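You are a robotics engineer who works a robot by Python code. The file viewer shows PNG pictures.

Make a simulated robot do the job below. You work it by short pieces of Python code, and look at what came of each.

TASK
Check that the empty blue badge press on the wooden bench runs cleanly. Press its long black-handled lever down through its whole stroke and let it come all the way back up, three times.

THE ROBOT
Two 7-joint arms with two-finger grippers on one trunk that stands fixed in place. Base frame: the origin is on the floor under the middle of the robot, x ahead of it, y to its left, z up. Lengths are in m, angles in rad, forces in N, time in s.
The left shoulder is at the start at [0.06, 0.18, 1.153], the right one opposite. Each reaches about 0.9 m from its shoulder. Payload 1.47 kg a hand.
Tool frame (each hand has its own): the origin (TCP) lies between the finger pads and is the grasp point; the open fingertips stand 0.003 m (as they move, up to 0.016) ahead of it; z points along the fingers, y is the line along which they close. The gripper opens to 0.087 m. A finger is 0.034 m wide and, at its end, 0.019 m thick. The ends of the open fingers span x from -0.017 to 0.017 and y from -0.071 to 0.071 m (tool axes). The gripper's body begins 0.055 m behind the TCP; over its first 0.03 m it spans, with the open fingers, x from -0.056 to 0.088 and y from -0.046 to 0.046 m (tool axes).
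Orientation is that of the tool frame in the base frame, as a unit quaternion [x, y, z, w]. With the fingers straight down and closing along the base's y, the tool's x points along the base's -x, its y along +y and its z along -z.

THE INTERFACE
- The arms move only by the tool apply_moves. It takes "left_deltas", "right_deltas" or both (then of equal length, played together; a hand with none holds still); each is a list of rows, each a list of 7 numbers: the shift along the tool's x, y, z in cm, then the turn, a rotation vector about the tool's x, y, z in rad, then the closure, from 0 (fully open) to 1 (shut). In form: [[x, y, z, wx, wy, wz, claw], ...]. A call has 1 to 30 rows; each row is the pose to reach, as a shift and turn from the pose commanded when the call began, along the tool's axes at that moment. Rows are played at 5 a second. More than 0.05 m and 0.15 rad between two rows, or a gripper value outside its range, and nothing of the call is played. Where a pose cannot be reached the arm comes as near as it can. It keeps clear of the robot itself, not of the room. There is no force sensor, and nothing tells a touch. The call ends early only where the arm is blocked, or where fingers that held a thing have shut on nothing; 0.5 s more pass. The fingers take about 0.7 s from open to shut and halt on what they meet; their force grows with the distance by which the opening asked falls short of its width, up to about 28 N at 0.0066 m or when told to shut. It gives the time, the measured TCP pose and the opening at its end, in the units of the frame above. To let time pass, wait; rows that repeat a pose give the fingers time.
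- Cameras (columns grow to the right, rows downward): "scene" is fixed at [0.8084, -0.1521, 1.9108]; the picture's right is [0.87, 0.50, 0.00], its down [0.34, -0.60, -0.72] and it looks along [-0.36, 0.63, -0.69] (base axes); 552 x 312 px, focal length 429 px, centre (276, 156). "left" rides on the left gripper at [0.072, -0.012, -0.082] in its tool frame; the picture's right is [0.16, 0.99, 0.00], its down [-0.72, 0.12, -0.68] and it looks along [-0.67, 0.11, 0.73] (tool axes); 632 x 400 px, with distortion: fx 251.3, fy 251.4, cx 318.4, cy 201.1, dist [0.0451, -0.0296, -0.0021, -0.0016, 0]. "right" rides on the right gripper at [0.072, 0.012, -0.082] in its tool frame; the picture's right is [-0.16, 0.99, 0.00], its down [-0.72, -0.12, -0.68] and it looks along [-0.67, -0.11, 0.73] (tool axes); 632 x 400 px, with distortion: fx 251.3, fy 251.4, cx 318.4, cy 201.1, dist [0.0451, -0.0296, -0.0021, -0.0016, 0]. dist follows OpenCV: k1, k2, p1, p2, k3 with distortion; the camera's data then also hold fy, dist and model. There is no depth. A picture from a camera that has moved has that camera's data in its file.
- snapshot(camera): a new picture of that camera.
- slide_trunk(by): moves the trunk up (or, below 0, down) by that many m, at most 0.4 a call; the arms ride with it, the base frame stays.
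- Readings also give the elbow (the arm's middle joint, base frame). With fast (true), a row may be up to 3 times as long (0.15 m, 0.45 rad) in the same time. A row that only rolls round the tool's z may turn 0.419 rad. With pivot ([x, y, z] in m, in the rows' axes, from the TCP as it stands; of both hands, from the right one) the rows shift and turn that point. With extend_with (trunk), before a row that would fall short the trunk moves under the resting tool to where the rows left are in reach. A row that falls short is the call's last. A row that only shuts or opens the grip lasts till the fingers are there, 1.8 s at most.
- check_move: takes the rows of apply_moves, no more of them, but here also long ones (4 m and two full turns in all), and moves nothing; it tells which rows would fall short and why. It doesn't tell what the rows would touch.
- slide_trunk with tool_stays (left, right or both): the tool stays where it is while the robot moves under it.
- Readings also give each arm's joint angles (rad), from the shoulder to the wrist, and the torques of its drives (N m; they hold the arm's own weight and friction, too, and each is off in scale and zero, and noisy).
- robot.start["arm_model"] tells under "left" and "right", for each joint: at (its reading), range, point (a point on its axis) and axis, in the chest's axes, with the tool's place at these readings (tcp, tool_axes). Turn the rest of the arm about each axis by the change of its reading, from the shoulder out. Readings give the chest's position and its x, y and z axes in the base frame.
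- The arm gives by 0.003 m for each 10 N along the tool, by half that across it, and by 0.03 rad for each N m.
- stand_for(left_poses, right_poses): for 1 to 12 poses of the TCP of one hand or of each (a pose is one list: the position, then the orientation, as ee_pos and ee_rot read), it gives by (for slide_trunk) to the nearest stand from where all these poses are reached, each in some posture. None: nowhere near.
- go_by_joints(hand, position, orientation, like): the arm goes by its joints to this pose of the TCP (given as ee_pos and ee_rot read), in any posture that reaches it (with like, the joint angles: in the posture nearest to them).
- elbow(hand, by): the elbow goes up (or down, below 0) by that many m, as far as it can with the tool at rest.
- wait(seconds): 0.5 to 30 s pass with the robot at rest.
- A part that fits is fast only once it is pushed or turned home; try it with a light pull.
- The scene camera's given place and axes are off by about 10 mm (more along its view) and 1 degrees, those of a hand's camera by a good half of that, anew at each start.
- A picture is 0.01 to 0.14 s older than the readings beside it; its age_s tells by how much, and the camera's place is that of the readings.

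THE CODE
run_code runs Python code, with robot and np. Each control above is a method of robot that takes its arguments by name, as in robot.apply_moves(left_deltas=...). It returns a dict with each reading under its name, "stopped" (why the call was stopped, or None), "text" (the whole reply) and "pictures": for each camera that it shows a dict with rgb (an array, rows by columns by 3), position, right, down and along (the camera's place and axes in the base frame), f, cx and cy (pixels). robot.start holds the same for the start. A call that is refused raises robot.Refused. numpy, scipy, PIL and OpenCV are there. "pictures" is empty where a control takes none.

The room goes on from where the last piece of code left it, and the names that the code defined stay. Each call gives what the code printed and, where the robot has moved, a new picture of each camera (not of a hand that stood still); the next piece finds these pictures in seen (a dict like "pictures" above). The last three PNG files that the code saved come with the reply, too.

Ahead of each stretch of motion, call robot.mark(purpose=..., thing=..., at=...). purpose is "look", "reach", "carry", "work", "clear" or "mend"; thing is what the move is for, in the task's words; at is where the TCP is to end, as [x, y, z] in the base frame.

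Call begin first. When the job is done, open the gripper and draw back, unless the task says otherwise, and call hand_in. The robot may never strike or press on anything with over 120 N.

Request:
begin()

```text
The code runs in /workdir/runs/start0.
time: 0.0
left_ee_pos: [0.29, 0.3643, 1.4984]
left_ee_rot: [0.0, 1.0, 0.0, 0.0]
left_gripper_width: 0.0868
left_joint angles: [0.97, -0.298, 0.607, 1.243, -0.173, 2.011, -0.457]
left_joint torques: [-2.03, -5.99, 1.4, -5.88, -0.02, 0.0, -0.05]
left_elbow: [0.0344, 0.2331, 1.516]
right_ee_pos: [0.3883, 0.0648, 1.4419]
right_ee_rot: [0.0, 1.0, 0.0, 0.0]
right_gripper_width: 0.0867
right_joint angles: [-0.806, 0.41, 0.113, 1.126, -0.267, 1.881, 0.869]
right_joint torques: [-2.51, -11.61, 2.16, -6.66, 0.16, 0.05, 0.01]
right_elbow: [0.1816, -0.1637, 1.4988]
trunk travel left (down, up): [-0.152, 0.078]
chest position: [0.0292, -0.001, 1.1524]
chest axes: [[1.0, 0.0002, 0.0], [-0.0002, 1.0, 0.0], [0.0, 0.0, 1.0]]
at 0 s; pictures: scene, right, left
```

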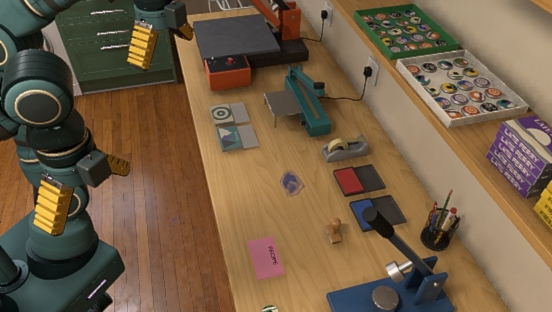

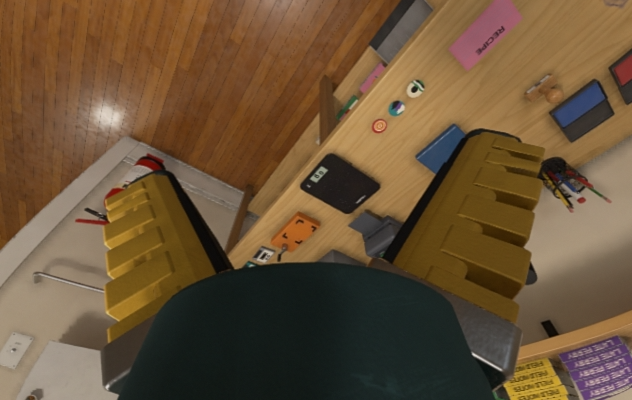

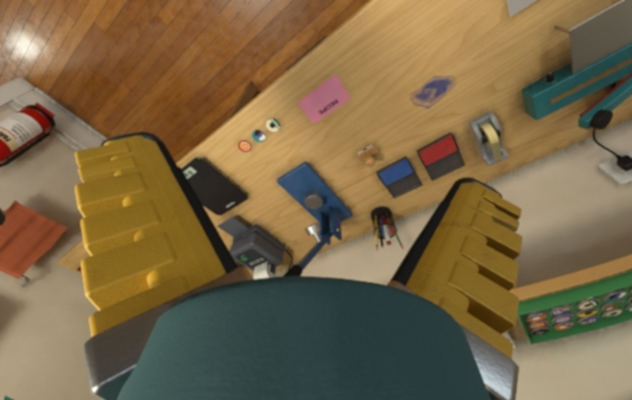

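```python
from PIL import Image
import cv2
s=robot.start
print([k for k in s.keys()])
for c,p in s['pictures'].items():
    print(c,{k:v for k,v in p.items() if k!='rgb'})
print(s['arm_model'])
def save(p,name,box=None,k=3):
    im=Image.fromarray(p['rgb'])
    if box: im=im.crop(box)
    im=im.resize((im.width*k,im.height*k),Image.BICUBIC); im.save(name)
P0=s['pictures']
save(P0['scene'],'a.png',None,3)
save(P0['scene'],'b.png',(310,180,480,312),7)
save(P0['left'],'c.png',(250,140,400,300),7)
```

```text
['stopped', 'text', 'time', 'left_ee_pos', 'left_ee_rot', 'left_gripper_width', 'left_joint angles', 'left_joint torques', 'left_elbow', 'right_ee_pos', 'right_ee_rot', 'right_gripper_width', 'right_joint angles', 'right_joint torques', 'right_elbow', 'trunk travel left (down, up)', 'chest position', 'chest axes', 'pictures', 'arm_model']
scene {'position': array([ 0.8084, -0.1521,  1.9108]), 'right': array([0.8655, 0.5009, 0.    ]), 'down': array([ 0.345 , -0.5962, -0.7249]), 'along': array([-0.3631,  0.6274, -0.6888]), 'f': 428.6, 'cx': 276.0, 'cy': 156.0, 'age_s': 0.073}
right {'position': array([0.3155, 0.0753, 1.5249]), 'right': array([0.1579, 0.9875, 0.0023]), 'down': array([ 0.723 , -0.1172,  0.6807]), 'along': array([ 0.6726, -0.1059, -0.7325]), 'f': 251.3, 'cx': 318.4, 'cy': 201.1, 'fy': 251.4, 'dist': array([ 0.0451, -0.0296, -0.0021, -0.0016,  0.    ]), 'model': 'radial', 'age_s': 0.032}
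left {'position': array([0.2168, 0.3537, 1.5808]), 'right': array([-1.584e-01,  9.874e-01, -6.000e-04]), 'down': array([0.7242, 0.1166, 0.6797]), 'along': array([ 0.6712,  0.1072, -0.7335]), 'f': 251.3, 'cx': 318.4, 'cy': 201.1, 'fy': 251.4, 'dist': array([ 0.0451, -0.0296, -0.0021, -0.0016,  0.    ]), 'model': 'radial', 'age_s': 0.033}
{'left': {'at': [0.96988, -0.2988, 0.6072, 1.24302, -0.17296, 2.00992, -0.45693], 'range': [[-2.25147, 2.25147], [-1.46608, 2.05949], [-2.56563, 2.56563], [0.03491, 2.56563], [-2.86234, 2.86234], [-2.00713, 2.00713], [-3.00197, 3.00197]], 'point': [[0.03, 0.1229, -0.1556], [0.03, 0.1797, 0.0], [0.0118, 0.1906, 0.1071], [0.0037, 0.2305, 0.3614], [0.0741, 0.2723, 0.4406], [0.2597, 0.3636, 0.5378], [0.2597, 0.3636, 0.4678]], 'axis': [[0.0, 0.3429, 0.9394], [-0.8248, 0.5311, -0.1939], [0.1664, -0.0997, -0.981], [-0.3691, 0.9163, -0.1557], [-0.8121, -0.3994, -0.4254], [-0.4414, 0.8973, 0.0001], [-0.0001, -0.0002, 1.0]], 'slides': [False, False, False, False, False, False, False], 'tcp': [0.2597, 0.3636, 0.3454], 'tool_axes': [[-1.0, -0.0002, -0.0001], [-0.0002, 1.0, 0.0002], [0.0001, 0.0002, -1.0]]}, 'right': {'at': [-0.80634, 0.40963, 0.1131, 1.12626, -0.26773, 1.88077, 0.86952], 'range': [[-2.25147, 2.25147], [-1.46608, 2.05949], [-2.56563, 2.56563], [0.03491, 2.56563], [-2.86234, 2.86234], [-2.00713, 2.00713], [-3.00197, 3.00197]], 'point': [[0.03, -0.1229, -0.1556], [0.03, -0.1797, 0.0], [0.0601, -0.1846, 0.1049], [0.151, -0.1649, 0.3451], [0.2175, -0.1015, 0.4123], [0.358, 0.0647, 0.482], [0.3579, 0.0647, 0.412]], 'axis': [[0.0, 0.3429, -0.9394], [-0.7217, 0.6502, 0.2374], [0.2757, -0.0445, 0.9602], [-0.7887, 0.5605, 0.2524], [0.6146, 0.7274, 0.3052], [-0.764, 0.6453, 0.0005], [-0.0003, 0.0004, -1.0]], 'slides': [False, False, False, False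, False, False, False], 'tcp': [0.3579, 0.0648, 0.2896], 'tool_axes': [[-1.0, 0.0, 0.0003], [0.0, 1.0, 0.0004], [-0.0003, 0.0004, -1.0]]}}
at 0 s; pictures: a.png, b.png, c.png
```

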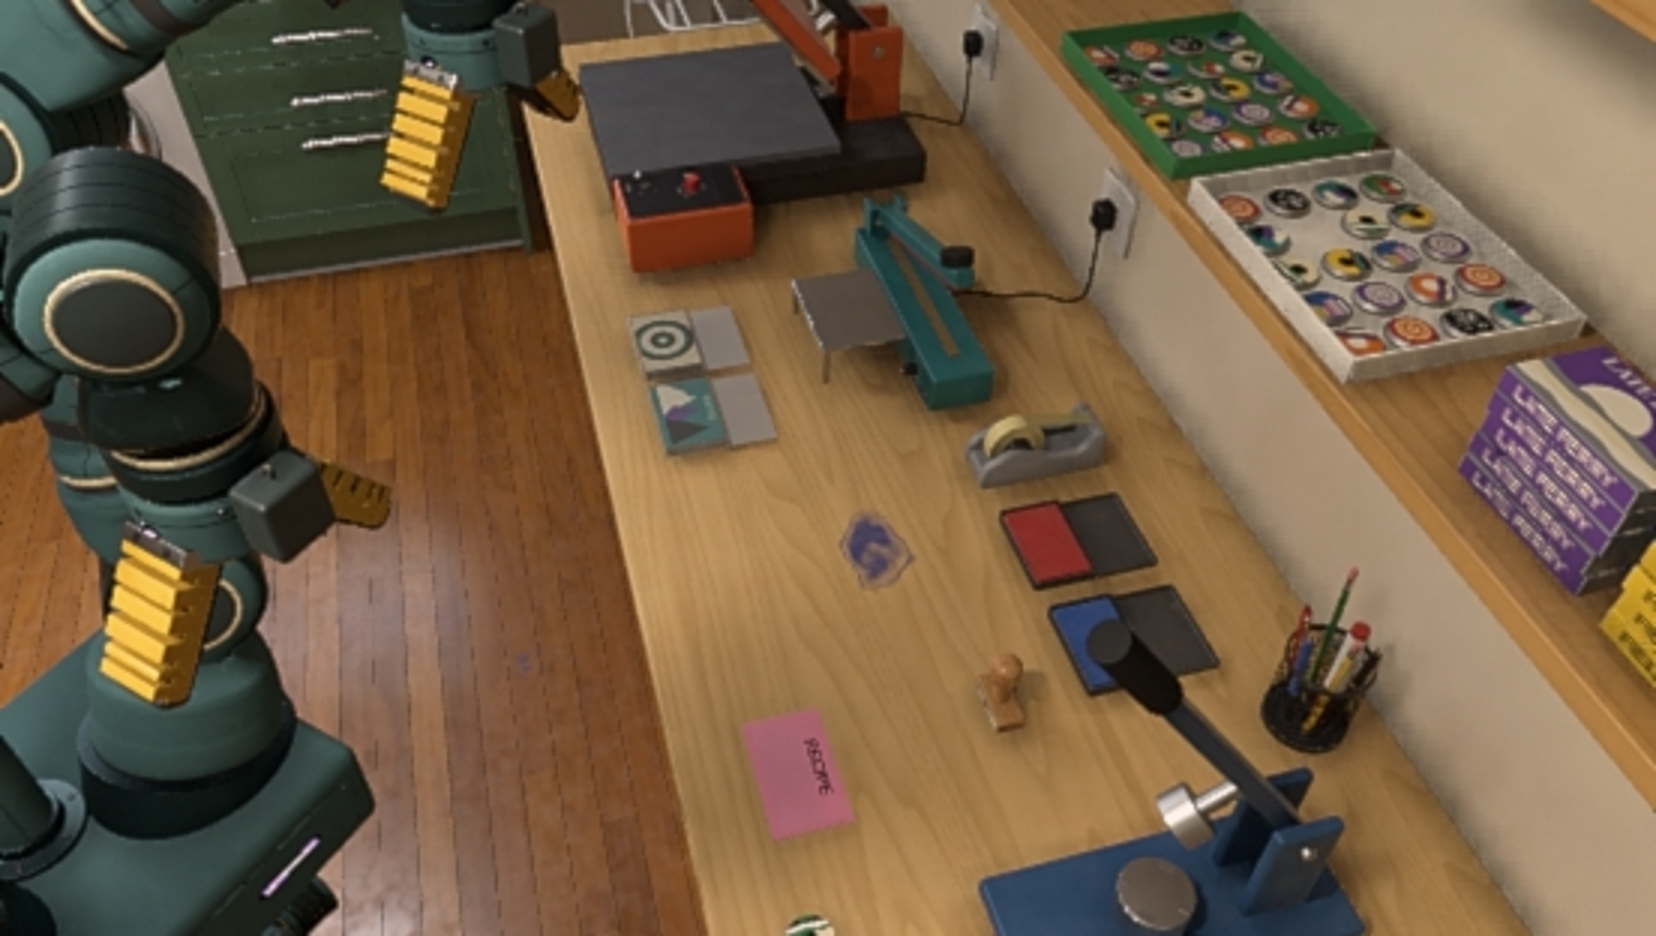

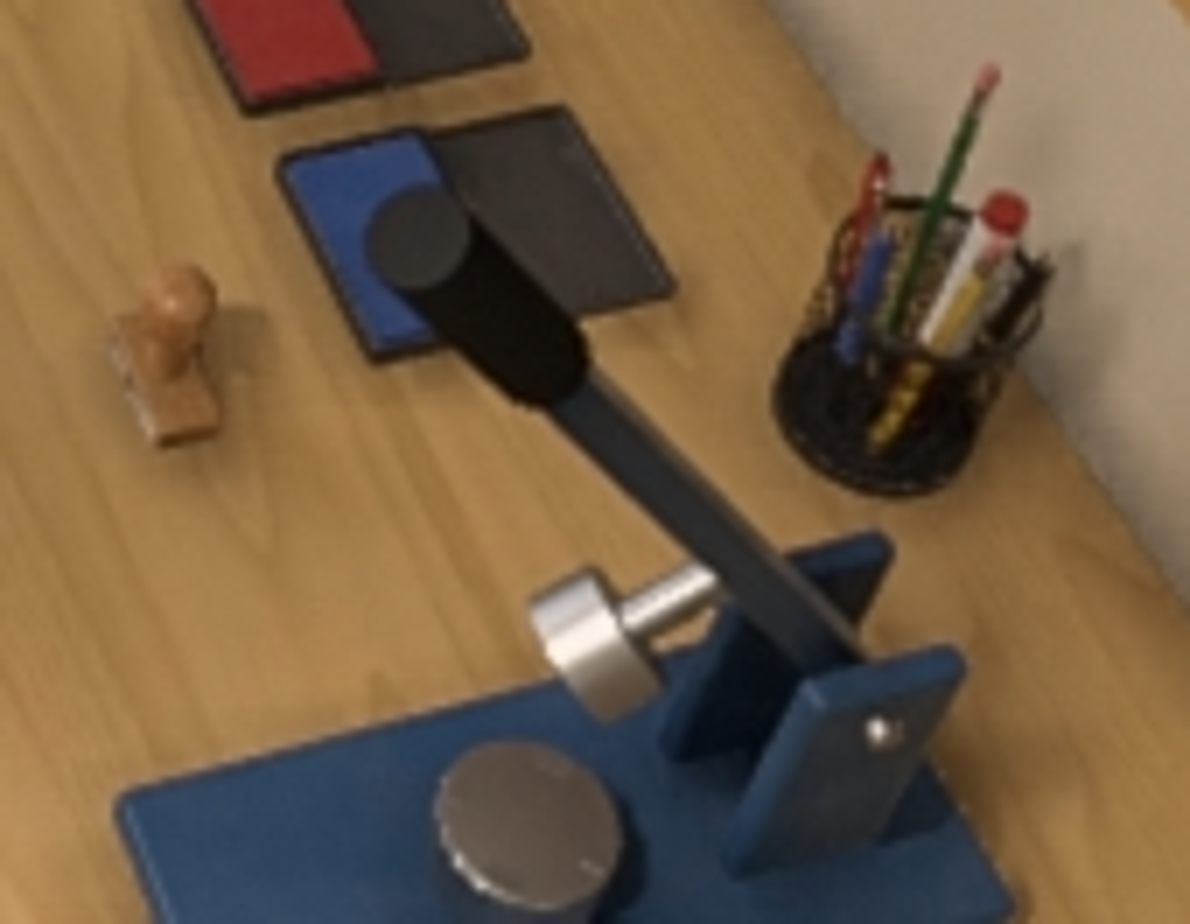

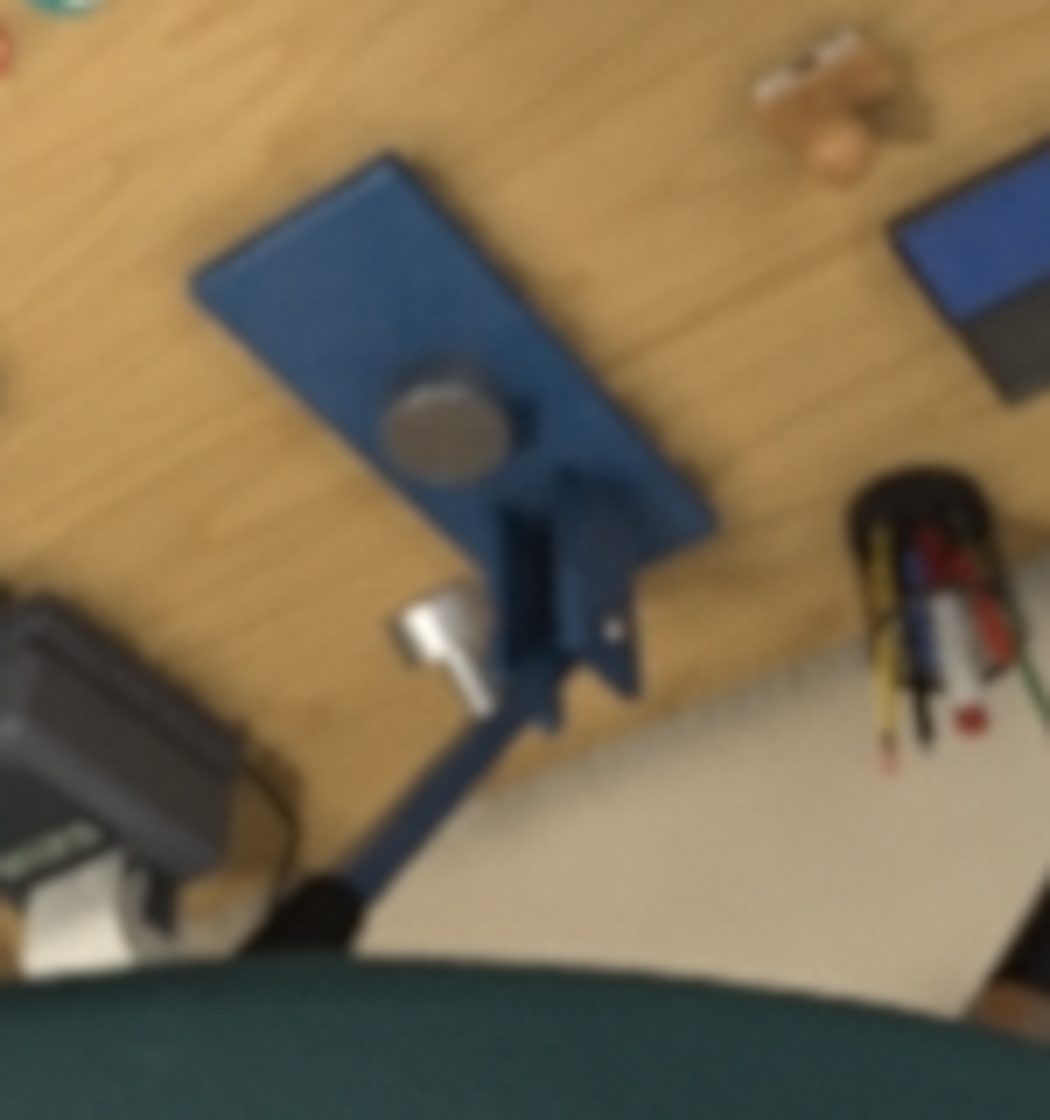

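```python
from scipy.spatial.transform import Rotation as R
np.set_printoptions(precision=4,suppress=True)
def ray(p,uv):
    if 'dist' in p:
        K=np.array([[p['f'],0,p['cx']],[0,p['fy'],p['cy']],[0,0,1]])
        x,y=cv2.undistortPoints(np.array([[uv]],float),K,np.array(p['dist']))[0,0]
    else:
        x=(uv[0]-p['cx'])/p['f']; y=(uv[1]-p['cy'])/p['f']
    d=p['along']+x*p['right']+y*p['down']
    return np.array(p['position']),d/np.linalg.norm(d)
def proj(p,X):
    X=np.atleast_2d(X)-p['position']
    c=np.stack([X@p['right'],X@p['down'],X@p['along']],1)
    K=np.array([[p['f'],0,p['cx']],[0,p.get('fy',p['f']),p['cy']],[0,0,1]])
    return cv2.projectPoints(c,np.zeros(3),np.zeros(3),K,np.array(p.get('dist',np.zeros(5))))[0][:,0]
def tri(*rs):
    A=np.zeros((3,3));b=np.zeros(3)
    for o,d in rs:
        M=np.eye(3)-np.outer(d,d);A+=M;b+=M@o
    X=np.linalg.solve(A,b)
    return X,[round(float(np.linalg.norm(np.cross(X-o,d))),4) for o,d in rs]
def onz(r,z): o,d=r; return o+d*(z-o[2])/d[2]
S=lambda x,y: ray(P0['scene'],(310+x/7,180+y/7))
L=lambda x,y: ray(P0['left'],(250+x/7,140+y/7))
for n,a,b in [('base corner',(120,803),(388,165)),('die',(528,825),(447,432)),('handle bottom',(562,382),(345,895)),('cheek far back top',(885,533),(637,697)),('upper die',(595,645),(437,628)),('stamp knob',(178,300),(838,152)),('red cap',(1003,210),(970,718)),('rod root',(715,575),(490,715))]:
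    print(n,*tri(S(*a),L(*b)))
Sf=lambda x,y: ray(P0['scene'],(x/3,y/3))
save(P0['left'],'a.png',(200,50,530,300),5)
save(P0['right'],'b.png',(330,0,632,260),5)
```

```text
base corner [0.6546 0.378  0.9339] [0.0072, 0.0072]
die [0.7823 0.4241 0.9629] [0.0062, 0.0062]
handle bottom [0.7532 0.3885 1.2375] [0.0054, 0.0054]
cheek far back top [0.8513 0.527  1.0562] [0.0052, 0.0052]
upper die [0.7834 0.421  1.084 ] [0.0072, 0.0072]
stamp knob [0.5899 0.5562 0.9789] [0.0057, 0.0057]
red cap [0.8517 0.6929 1.0485] [0.004, 0.004]
rod root [0.8082 0.4477 1.1076] [0.0076, 0.0076]
at 0 s; pictures: a.png, b.png
```

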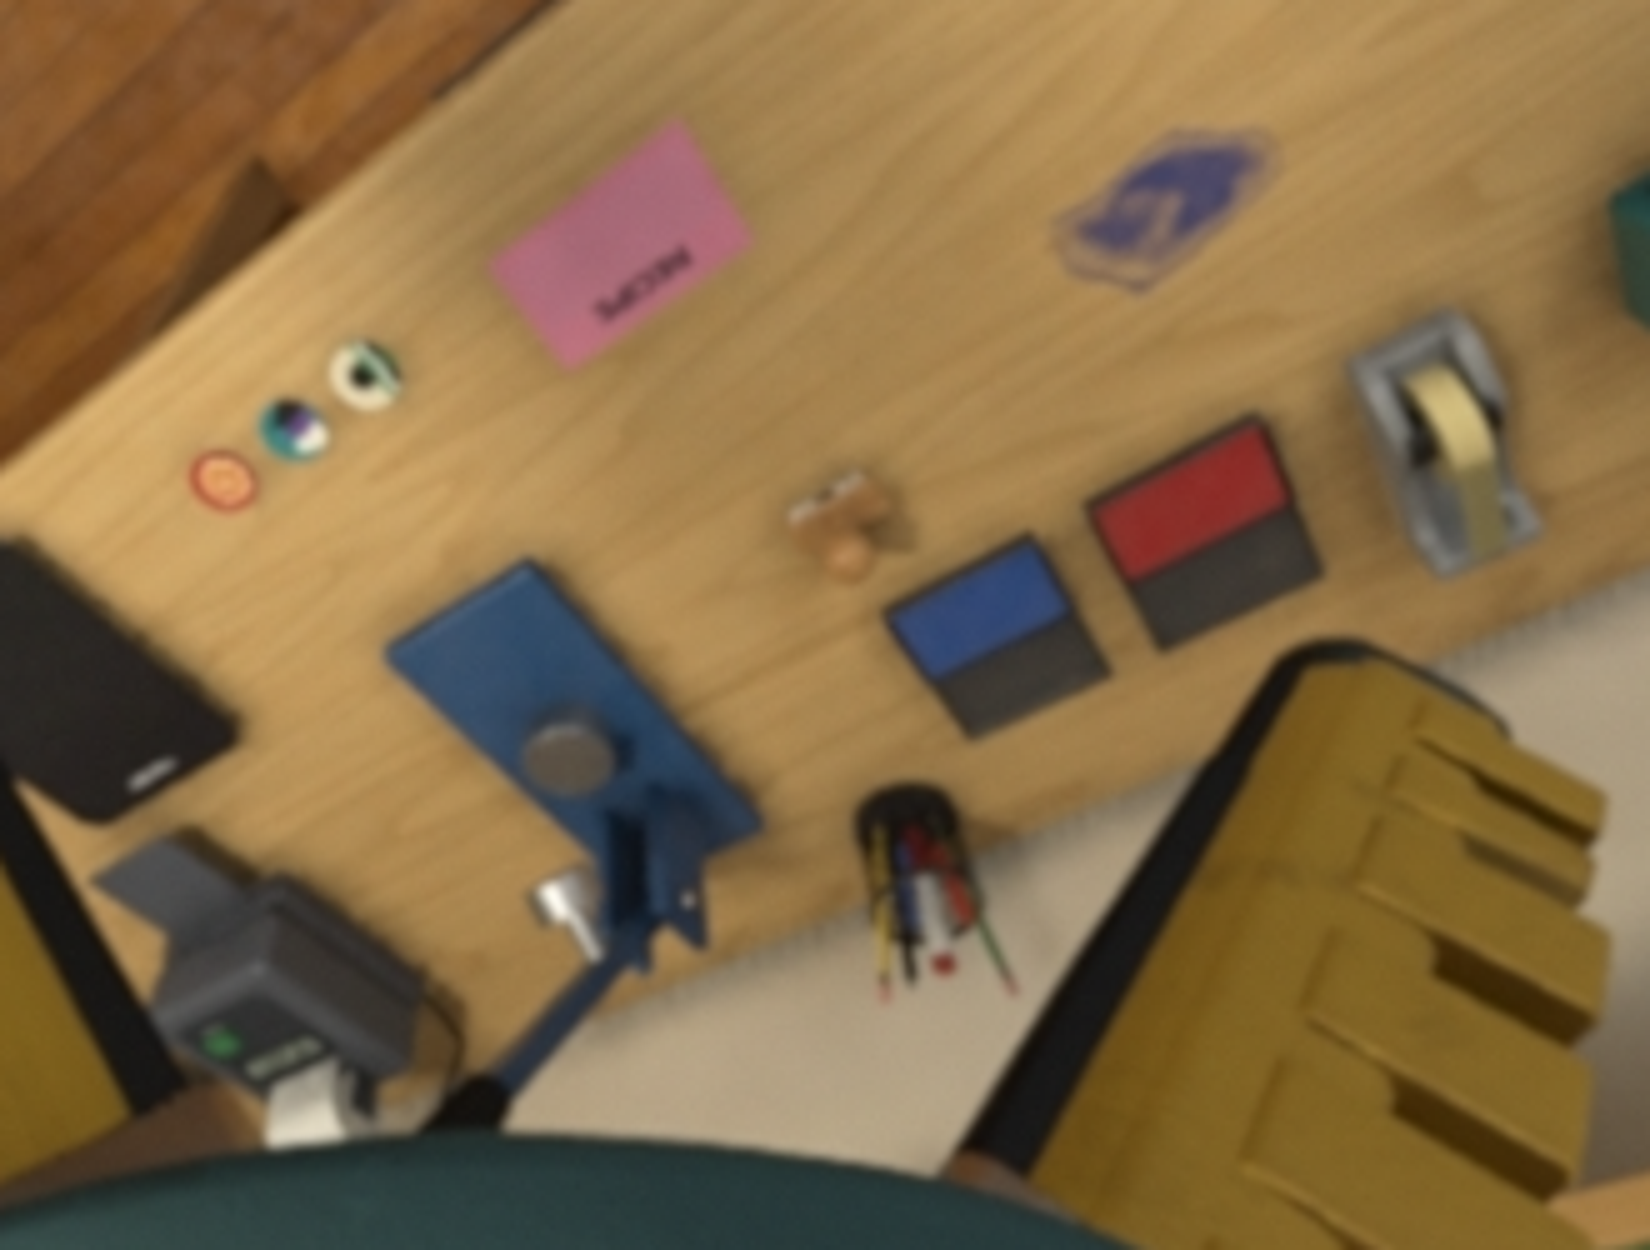

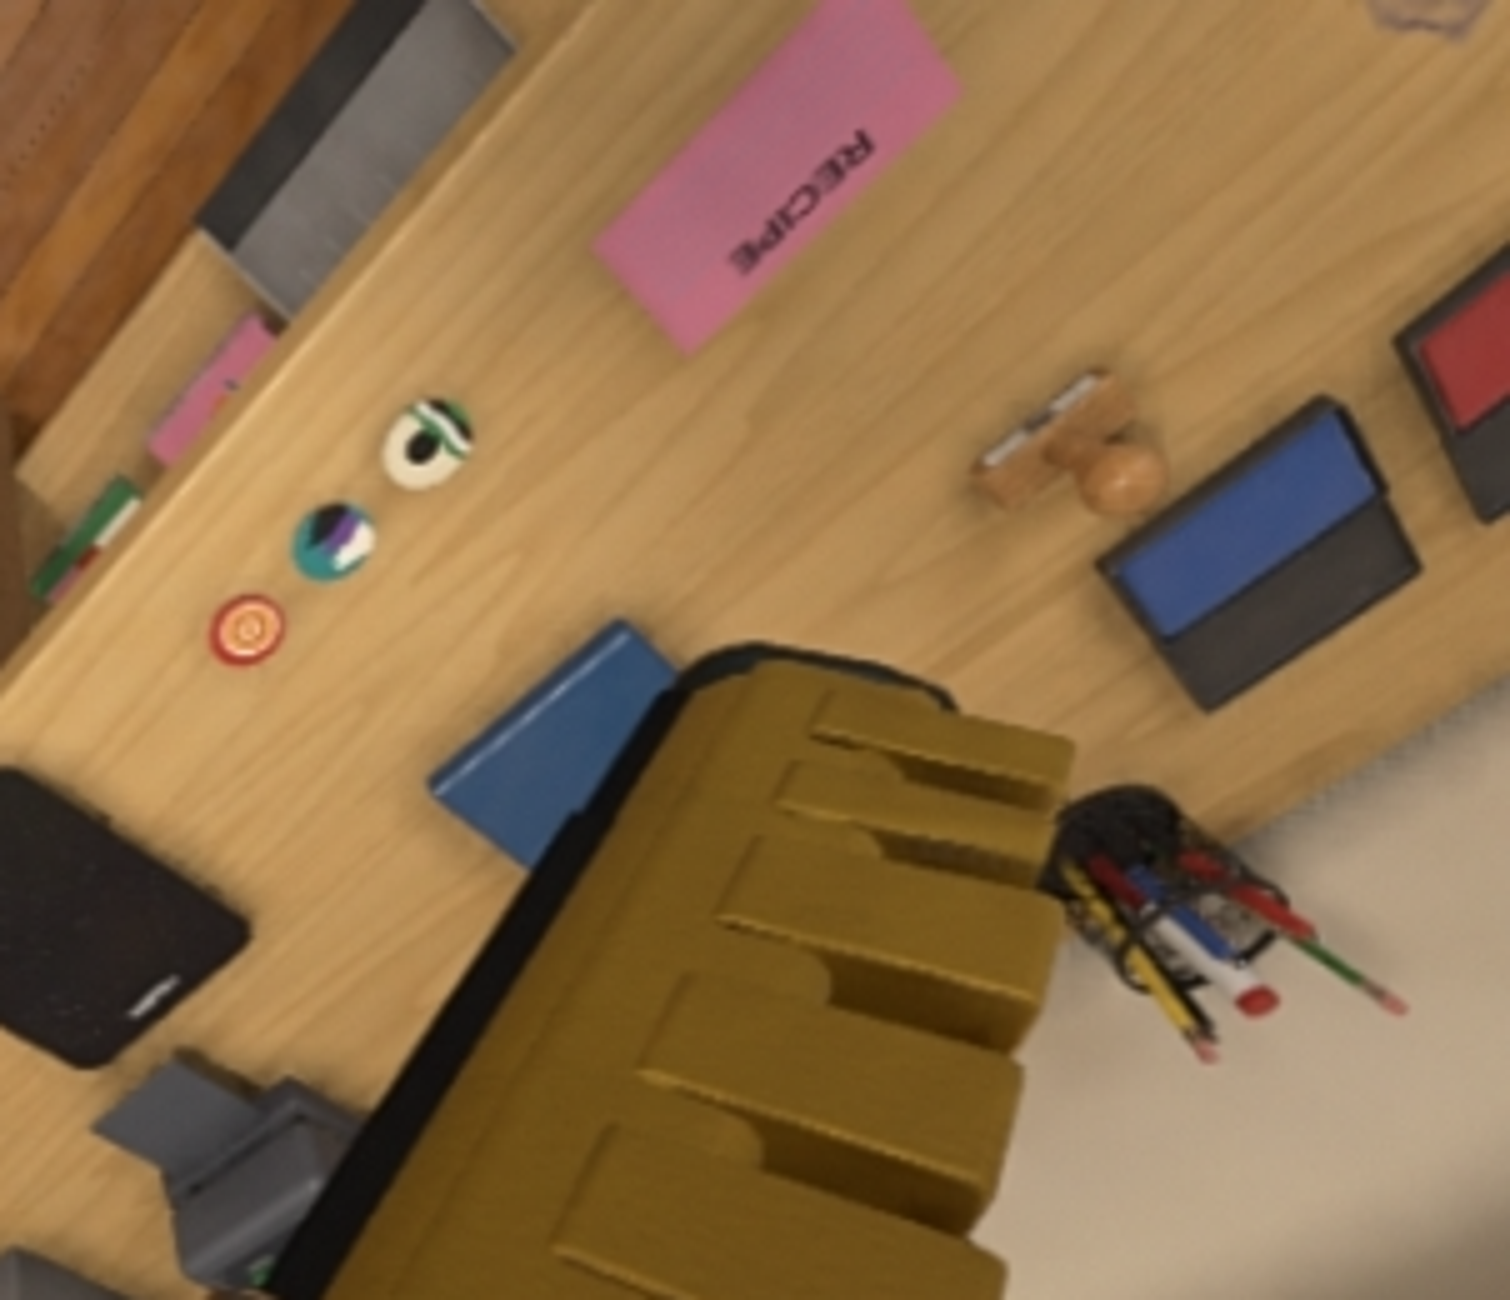

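```python
from scipy.optimize import least_squares
l5=lambda x,y:(200+x/5,50+y/5); r5=lambda x,y:(330+x/5,y/5); s3=lambda x,y:(x/3,y/3); s7=lambda x,y:(310+x/7,180+y/7); l7=lambda x,y:(250+x/7,140+y/7)
F={
'pA':dict(left=l5(678,117),scene=s3(742,722)),
'pB':dict(left=l5(754,240),right=r5(964,92),scene=s3(818,709)),
'pC':dict(left=l5(570,371),right=r5(690,357),scene=s3(854,821)),
'pD':dict(left=l5(487,266),right=r5(590,248),scene=s3(775,840)),
'eye':dict(left=l5(365,375),right=r5(428,443)),
'mid':dict(left=l5(295,430),right=r5(334,541)),
'ora':dict(left=l5(224,481),right=r5(247,630)),
'bp3':dict(left=l5(1112,674),right=r5(1422,570),scene=s7(565,105)),
'bp4':dict(left=l5(973,741),right=r5(1208,714),scene=s7(678,290)),
'bp1':dict(left=l5(884,612),right=r5(1097,566),scene=s7(372,362)),
'rp3':dict(left=l5(1324,575),scene=s3(1118,492)),
'rp4':dict(left=l5(1163,652),scene=s3(1157,563)),
'cap':dict(left=l5(944,964),right=r5(1258,1000),scene=s7(1003,210)),
'gp':dict(left=l5(1012,988),right=r5(1396,1004),scene=s7(988,75)),
'knob':dict(left=l5(848,558),right=r5(1124,478),scene=s7(178,300)),
'b1':dict(left=l5(527,566),right=r5(624,628),scene=s7(120,803)),
'b2':dict(left=l5(387,655),right=r5(433,792)),
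'die':dict(left=l7(447,432),scene=s7(528,825)),
'hb':dict(left=l7(340,897),scene=s7(553,370)),
'ck':dict(left=l7(637,697),scene=s7(885,533)),
'udie':dict(left=l7(437,628),scene=s7(595,645)),
}
def adj(p,v):
    q=dict(p); Q=R.from_rotvec(v[3:6]); q['position']=p['position']+v[:3]
    for k in('right','down','along'): q[k]=Q.apply(p[k])
    return q
cams=['scene','left','right']; names=list(F)
X0=np.array([tri(*[ray(P0[c],uv) for c,uv in F[n].items()])[0] for n in names])
def res(v):
    C={c:adj(P0[c],v[6*i:6*i+6]) for i,c in enumerate(cams)}; X=v[18:].reshape(-1,3); r=[]
    for n,x in zip(names,X):
        for c,uv in F[n].items(): r+=list((proj(C[c],x)[0]-uv)/0.6)
    r+=list(v[:3]/.008)+list(v[3:6]/.012)
    for i in(6,12): r+=list(v[i:i+3]/.004)+list(v[i+3:i+6]/.007)
    z=[X[names.index(n),2] for n in('pA','pB','pC','pD')]; r+=list((z-np.mean(z))/.001)
    z2=[X[names.index(n),2] for n in('bp3','bp4','rp3','rp4','eye','mid','ora')]; r+=list((z2-np.mean(z)-.004)/.003)
    return np.array(r)
o=least_squares(res,np.r_[np.zeros(18),X0.ravel()])
print(o.cost,o.x[:18].reshape(3,6))
XX=dict(zip(names,o.x[18:].reshape(-1,3)))
for n in names: print(n,XX[n])
C0={c:adj(P0[c],o.x[6*i:6*i+6]) for i,c in enumerate(cams)}
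V0=o.x[:18].copy()
zb=XX['b1'][2]
b3=onz(ray(C0['left'],l7(716,524)),zb); b4=onz(ray(C0['scene'],s7(1012,905)),zb)
print(b3,b4)
for a,b in((XX['b1'],b3),(XX['b2'],b4),(XX['b2'],XX['b1']),(b4,b3)): print(np.linalg.norm(b-a),np.degrees(np.arctan2(*(b-a)[1::-1])))
save(P0['scene'],'a.png',(350,195,460,312),10)
```

```text
8.943496127048085 [[ 0.0016  0.0006  0.0035 -0.005  -0.0123 -0.0108]
 [-0.     -0.0017 -0.0011 -0.004   0.0042 -0.0045]
 [-0.0004  0.0015  0.0002 -0.0015  0.0029  0.0071]]
pA [0.4021 0.4228 0.899 ]
pB [0.4554 0.4737 0.8985]
pC [0.5427 0.3867 0.8985]
pD [0.4911 0.3344 0.8985]
eye [0.561  0.2724 0.9029]
mid [0.6022 0.2322 0.9022]
ora [0.6431 0.1899 0.9025]
bp3 [0.6997 0.7856 0.9041]
bp4 [0.7741 0.7127 0.903 ]
bp1 [0.6757 0.615  0.9008]
rp3 [0.6036 0.884  0.9037]
rp4 [0.6759 0.8093 0.903 ]
cap [0.8735 0.7014 1.0286]
gp [0.8508 0.7339 1.0618]
knob [0.6042 0.5629 0.9545]
b1 [0.6677 0.3789 0.9125]
b2 [0.7538 0.2939 0.9124]
die [0.799  0.4246 0.9443]
hb [0.7635 0.3864 1.2321]
ck [0.8702 0.5296 1.0397]
udie [0.799  0.4208 1.0694]
[0.8721 0.5815 0.9125] [0.9569 0.4991 0.9125]
0.2877926203610765 44.75100531340284
0.2887295583722569 45.28945776804472
0.12093553048943456 135.37402185250403
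0.11823620031166639 135.8361450762176
at 0 s; pictures: a.png
```

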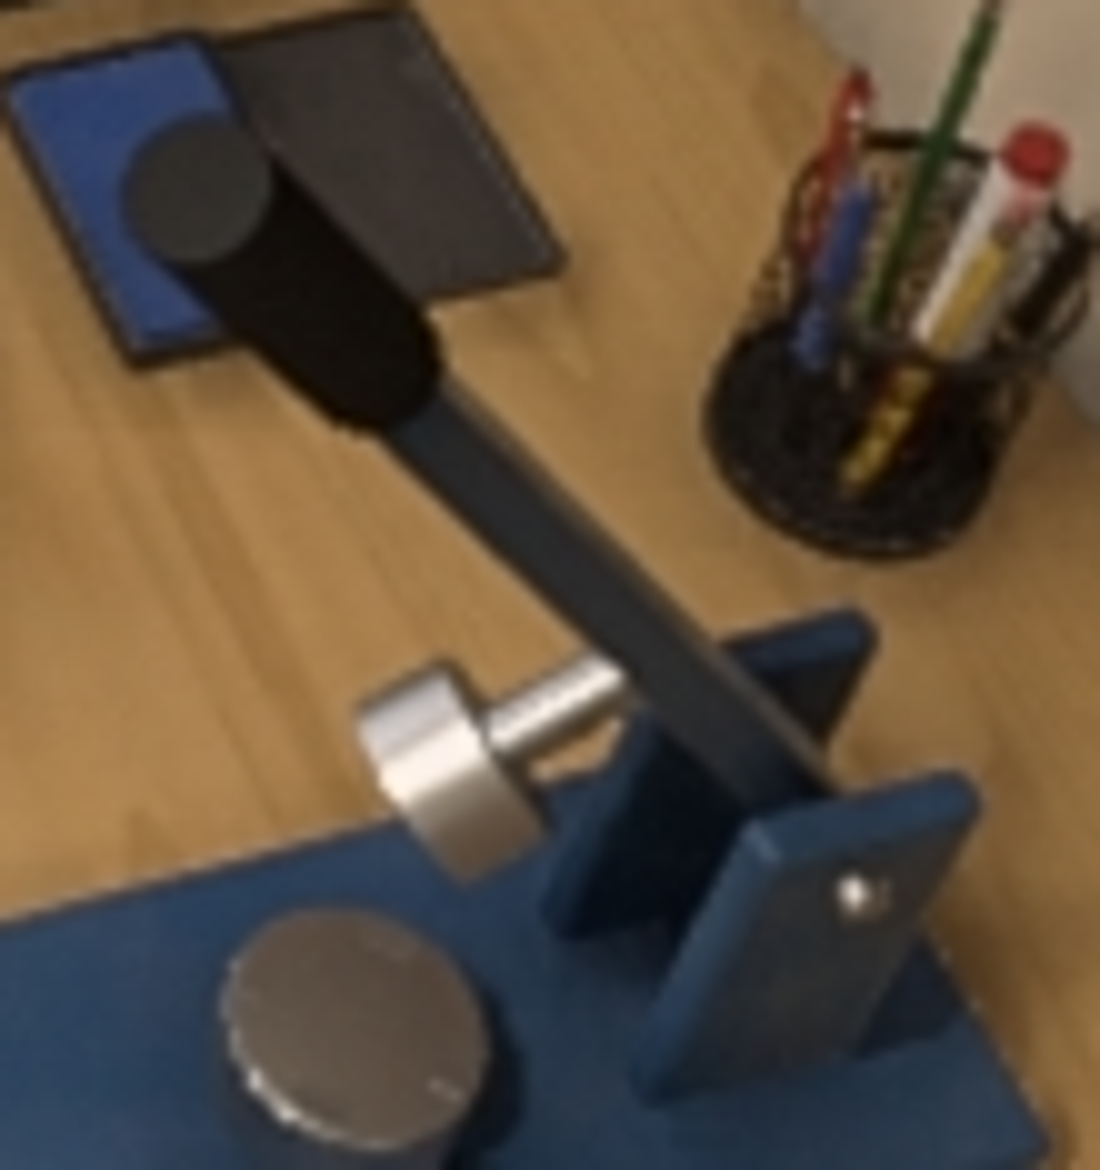

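```python
yaw=np.radians(45.1); U=np.array([np.cos(yaw),np.sin(yaw),0]); N=np.array([-U[1],U[0],0]); Z=np.array([0,0,1.])
O=XX['die']*[1,1,0]
def onp(r,off=0): o,d=r; return o+d*(off-(o-O)@N)/(d@N)
loc=lambda X: np.array([(X-O)@U,(X-O)@N,X[2]])
s10=lambda x,y:(350+x/10,195+y/10)
Sr=lambda x,y: ray(C0['scene'],s10(x,y)); Lr=lambda x,y: ray(C0['left'],l7(x,y))
print('end',loc(onp(Sr(197,188))),'hb',loc(onp(Sr(370,365))),loc(onp(Lr(322,915))))
print('udie',loc(onp(Sr(452,770))),loc(XX['udie']),'rodroot',loc(onp(Sr(615,672))),'rod/die',loc(onp(Sr(492,738))))
print('bar mid',loc(onp(Sr(600,590))),loc(onp(Sr(790,785))))
for n,xy in(('near cheek foot front outer',(652,1103)),('near foot back outer',(853,1058)),('far foot front inner',(560,936)),('far foot front outer',(545,908))): print(n,loc(onz(Sr(*xy),zb)))
for off in(.03,.035,.04,.045):
    print(off,'pin near',loc(onp(Sr(862,895),-off)),'pin far',loc(onp(Lr(612,630),off)),'top',loc(onp(Sr(772,858),-off)),loc(onp(Sr(975,808),-off)))
print(loc(XX['ck']))
print('handle dia',np.linalg.norm(onp(Sr(197,188))-C0['scene']['position']),(onp(Sr(197,188))-C0['scene']['position'])@C0['scene']['along']*15.2/428.6)
```

```text
end [-0.1047 -0.      1.3068] hb [-0.056   0.      1.2358] [-0.0633 -0.      1.2453]
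udie [-0.0002  0.      1.0632] [-0.0027 -0.0027  1.0694] rodroot [ 0.0338 -0.      1.089 ] rod/die [ 0.0074 -0.      1.0733]
bar mid [0.0206 0.     1.1268] [0.0993 0.     1.0121]
near cheek foot front outer [ 0.0757 -0.024   0.9125]
near foot back outer [ 0.1301 -0.0267  0.9125]
far foot front inner [0.0753 0.0228 0.9125]
far foot front outer [0.0753 0.0309 0.9125]
0.03 pin near [ 0.1006 -0.03    1.0122] pin far [0.0942 0.03   1.0212] top [ 0.0682 -0.03    1.0439] [ 0.1207 -0.03    1.0416]
0.035 pin near [ 0.0941 -0.035   1.0239] pin far [0.0858 0.035  1.0296] top [ 0.0621 -0.035   1.0553] [ 0.1139 -0.035   1.0529]
0.04 pin near [ 0.0876 -0.04    1.0356] pin far [0.0774 0.04   1.038 ] top [ 0.056  -0.04    1.0666] [ 0.1071 -0.04    1.0643]
0.045 pin near [ 0.081  -0.045   1.0474] pin far [0.069  0.045  1.0465] top [ 0.0499 -0.045   1.0779] [ 0.1004 -0.045   1.0756]
[0.1246 0.0237 1.0397]
handle dia 0.7925159843099866 0.02722115078556044
at 0 s; pictures: none, as the robot has not moved
```

```python
from scipy.spatial.transform import Slerp
W=lambda u,n,z: O+u*U+n*N+z*Z
def ori(phi):
    p=np.radians(phi); z=np.cos(p)*U-np.sin(p)*Z
    return R.from_matrix(np.c_[np.cross(N,z),N,z])
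PIV=W(0.10,0,1.015); RC=0.325; RH=0.0135
EDGE=np.array([0.016,0,0.014])
def pose(th,phi):
    t=np.radians(th); a=-np.cos(t)*U+np.sin(t)*Z; m=np.sin(t)*U+np.cos(t)*Z
    Q=ori(phi); return PIV+RC*a+RH*m-Q.apply(EDGE),Q
cmd=[np.array(s['left_ee_pos']),R.from_quat(s['left_ee_rot'])]
def rows(poses,claws):
    if np.isscalar(claws): claws=[claws]*len(poses)
    return [[float(v) for v in (*(cmd[1].inv().apply(p-cmd[0])*100),*(cmd[1].inv()*Q).as_rotvec(),c)] for (p,Q),c in zip(poses,claws)]
for ph in(45,50,55):
    top=pose(57,ph); pre=(top[0]-0.12*top[1].apply([0,0,1])+0.0*Z,top[1])
    ps=[pre,top]+[pose(t,ph+(57-t)/60*(70-ph)) for t in(45,30,15,0,-8)]
    print(ph,top[0],pre[0],ps[-1][0]); print(robot.check_move(left_deltas=rows(ps,1))['text'])
    print(robot.stand_for(left_poses=[[*map(float,p),*map(float,Q.as_quat())] for p,Q in ps])['text'])
print(proj(C0['scene'],np.array([p for p,Q in ps])))
for uv in((450,150),(550,250)):
    r=ray(C0['scene'],uv); print([loc(onz(r,z)) for z in(1.25,1.3,1.35,1.4)])
print(loc(onz(ray(C0['scene'],(505,308)),0.899)))
save(P0['scene'],'a.png',(0,0,220,250),5)
```

```text
45 [0.7536 0.3791 1.3161] [0.6937 0.319  1.401 ] [0.6488 0.2739 1.0014]
every row is in reach
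by: None
50 [0.7549 0.3804 1.3159] [0.7005 0.3257 1.4079] [0.6487 0.2738 1.0015]
every row is in reach
by: None
55 [0.7562 0.3817 1.3156] [0.7076 0.3329 1.4139] [0.6486 0.2737 1.0015]
left hand would fall short: row 1 (row 1: the arm is stretched; short by 0.01 m and 0.017 rad; another posture of the arm reaches the last pose; with extend_with the robot looks for a place from which the rows are in reach)
by: None
[[366.2345 175.4362]
 [393.0384 205.6307]
 [362.1957 225.7629]
 [331.6065 252.3467]
 [311.9522 277.6313]
 [303.525  299.3786]
 [303.2646 309.0722]]
[array([0.1761, 0.1588, 1.25  ]), array([0.1327, 0.1157, 1.3   ]), array([0.0893, 0.0725, 1.35  ]), array([0.0459, 0.0294, 1.4   ])]
[array([ 0.2062, -0.1251,  1.25  ]), array([ 0.1606, -0.1469,  1.3   ]), array([ 0.1149, -0.1686,  1.35  ]), array([ 0.0693, -0.1904,  1.4   ])]
[ 0.2958 -0.0852  0.899 ]
at 0 s; pictures: scene, a.png
```

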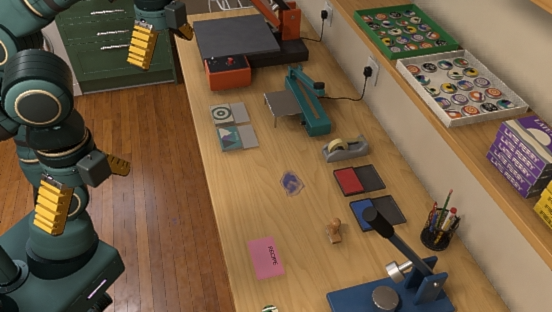

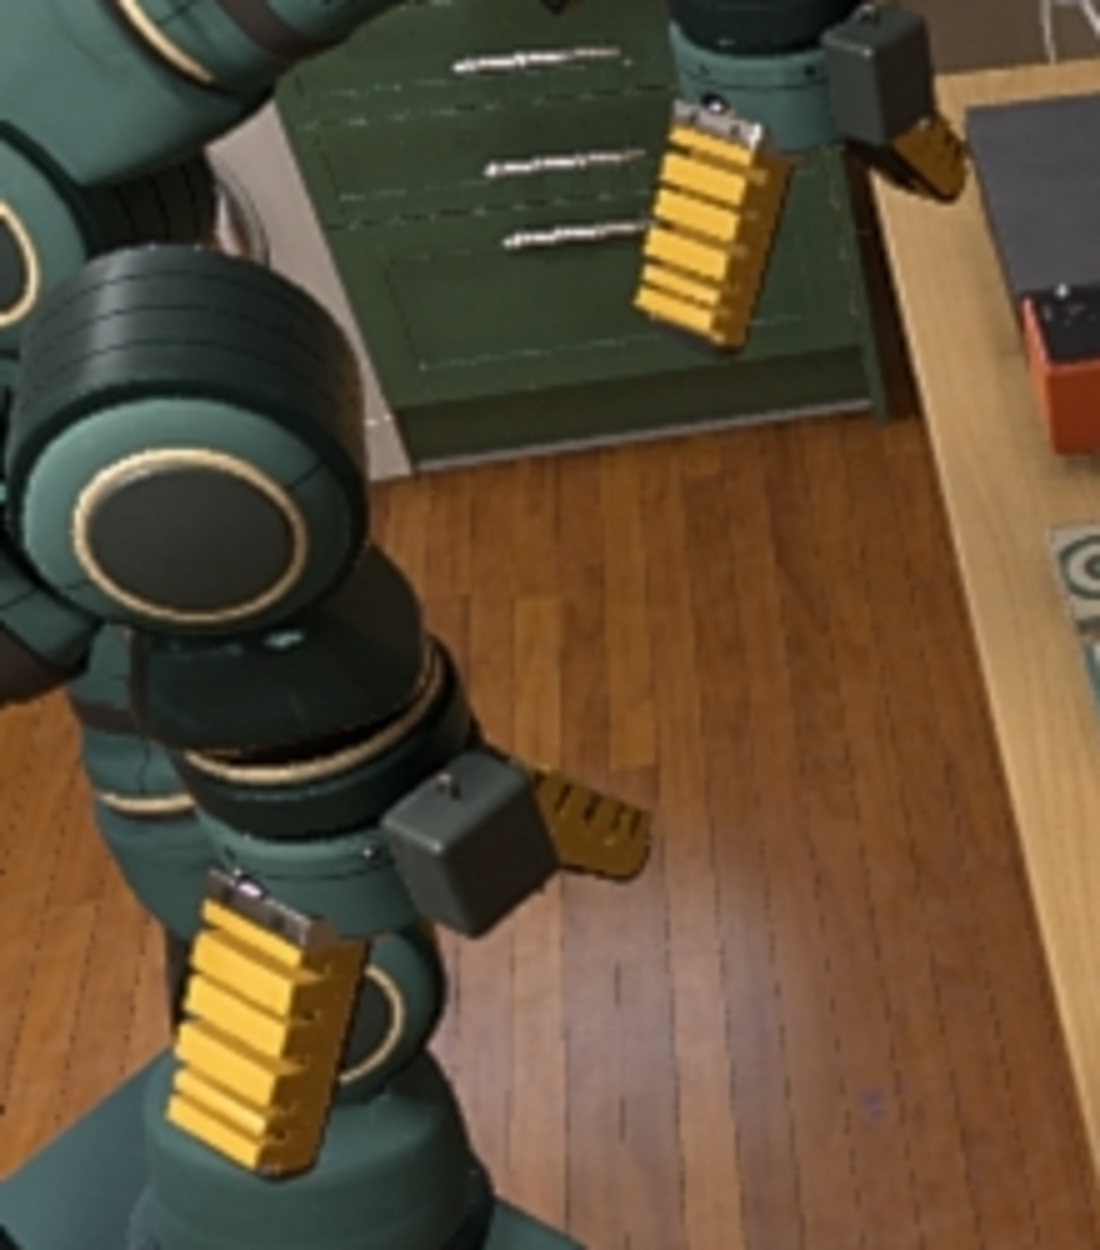

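```python
LOG=[]
def play(poses,claws=1):
    r=robot.apply_moves(left_deltas=rows(poses,claws))
    cmd[0],cmd[1]=poses[-1]
    p=np.array(r['left_ee_pos']); Q=R.from_quat(r['left_ee_rot'])
    print('t',r['time'],'stopped',r['stopped'],'loc',loc(p),'err mm',(loc(p)-loc(cmd[0]))*1000,'rot',(cmd[1].inv()*Q).as_rotvec(),'w',r['left_gripper_width'])
    print('   q',r['left_joint angles'],'tau',r['left_joint torques'],'chest',r['chest position'])
    LOG.append(r); return r
def line(a,b,n):
    sl=Slerp([0,1],R.concatenate([a[1],b[1]])); ts=np.arange(1,n+1)/n; ts=ts*ts*(3-2*ts)
    return [(a[0]+(b[0]-a[0])*t,sl(t)) for t in ts]
top=pose(58,45); pre=(top[0]-0.10*top[1].apply([0,0,1]),top[1])
ps=line(cmd,pre,15); cl=list(np.clip(np.arange(1,16)/9,0,1))
print(robot.check_move(left_deltas=rows(ps,cl))['text'])
robot.mark(purpose='reach',thing='black-handled lever of the blue badge press',at=[float(v) for v in top[0]])
r=play(ps,cl)
save(r['pictures']['left'],'a.png',(200,0,460,220),5)
save(r['pictures']['scene'],'b.png',(280,100,480,312),5)
```

```text
every row is in reach
t 3.4 stopped None loc [-0.1304 -0.001   1.3895] err mm [-0.3737 -0.9696 -0.1934] rot [-0.0027  0.002   0.0023] w 0.0
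   q [0.215, 0.667, 0.813, 0.848, -1.491, 1.471, 0.991] tau [-6.46, -17.08, 4.65, -4.03, -0.61, -0.62, -0.04] chest [0.0292, -0.001, 1.1522]
Traceback (most recent call last):
  File "code6", line 18, in <module>
    save(r['pictures']['left'],'a.png',(200,0,460,220),5)
         ~~~~~~~~~~~~~^^^^^^^^
KeyError: 'left'
at 3 s; pictures: scene, left
```

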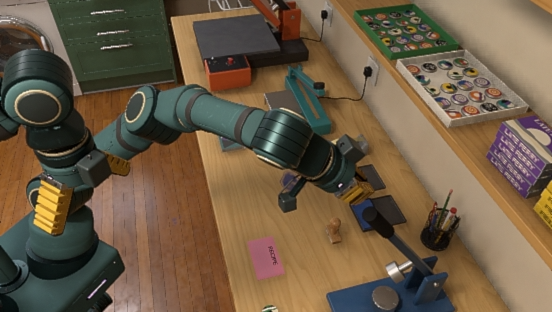

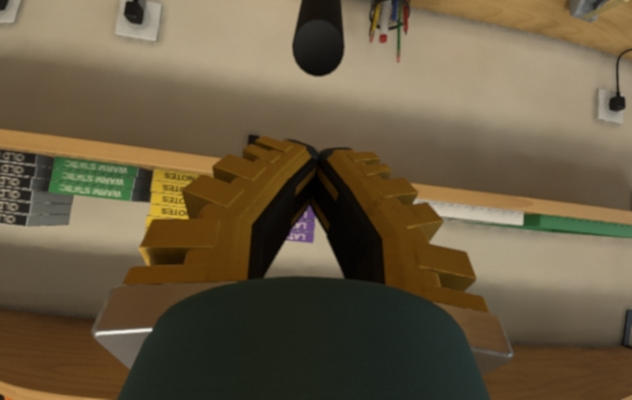

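```python
P1=dict(seen)
def gam(p): q=dict(p); q['rgb']=(255*(p['rgb']/255.)**0.55).astype(np.uint8); return q
save(gam(P1['left']),'a.png',(200,0,440,300),5)
save(P1['scene'],'b.png',(270,110,480,312),6)
pe=np.array(r['left_ee_pos']); Qe=R.from_quat(r['left_ee_rot'])
Q0=R.from_quat(s['left_ee_rot'])
def adjL(p,Q):
    D=Q*Q0.inv(); return adj(p,np.r_[D.apply(V0[6:9]),D.apply(V0[9:12])])
for nm,c in(('raw',P1['left']),('adj',adjL(P1['left'],Qe))):
    X,e=tri(ray(c,(318.5,47.5)),Sr(197,188)); print(nm,loc(X),e,'tool',Qe.inv().apply(X-pe))
    a=ray(c,(292.5,47))[1];b=ray(c,(344.5,47))[1]; print(' dia',np.arccos(a@b)*np.linalg.norm(X-c['position']))
    print(' cap',proj(c,XX['cap']),'gp',proj(c,XX['gp']))
    print(proj(c,pe+Qe.apply([[.017,0,.016],[.017,0,0],[0,0,.016],[0,0,0],[-.017,0,0],[.017,0,-.02],[.017,0,-.04]])))
print(proj(C0['scene'],pe+Qe.apply([[.017,0,.016],[-.017,0,.016],[.072,-.012,-.082]])))
```

```text
raw [-0.1087 -0.0058  1.3121] [0.0021, 0.0021] tool [ 0.0392 -0.0051  0.0702]
 dia 0.02732633816904526
 cap [[386.9368  37.0578]] gp [[402.1617  58.4546]]
[[324.6924 142.3692]
 [325.3601 163.1128]
 [318.7251 173.2838]
 [318.6939 195.0453]
 [313.2722 220.9508]
 [326.4482 196.9557]
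 [327.9878 244.8852]]
adj [-0.11   -0.0076  1.3129] [0.0032, 0.0032] tool [ 0.0395 -0.0069  0.0687]
 dia 0.026883733632389824
 cap [[388.9658  38.7371]] gp [[404.2487  59.9914]]
[[329.8606 145.4224]
 [331.0057 166.4586]
 [323.5313 176.2724]
 [323.8869 198.3244]
 [318.1043 224.1752]
 [332.8868 200.886 ]
 [335.5813 249.8849]]
[[361.0964 195.4768]
 [376.6987 183.1007]
 [303.1849 202.2944]]
at 3 s; pictures: a.png, b.png
```

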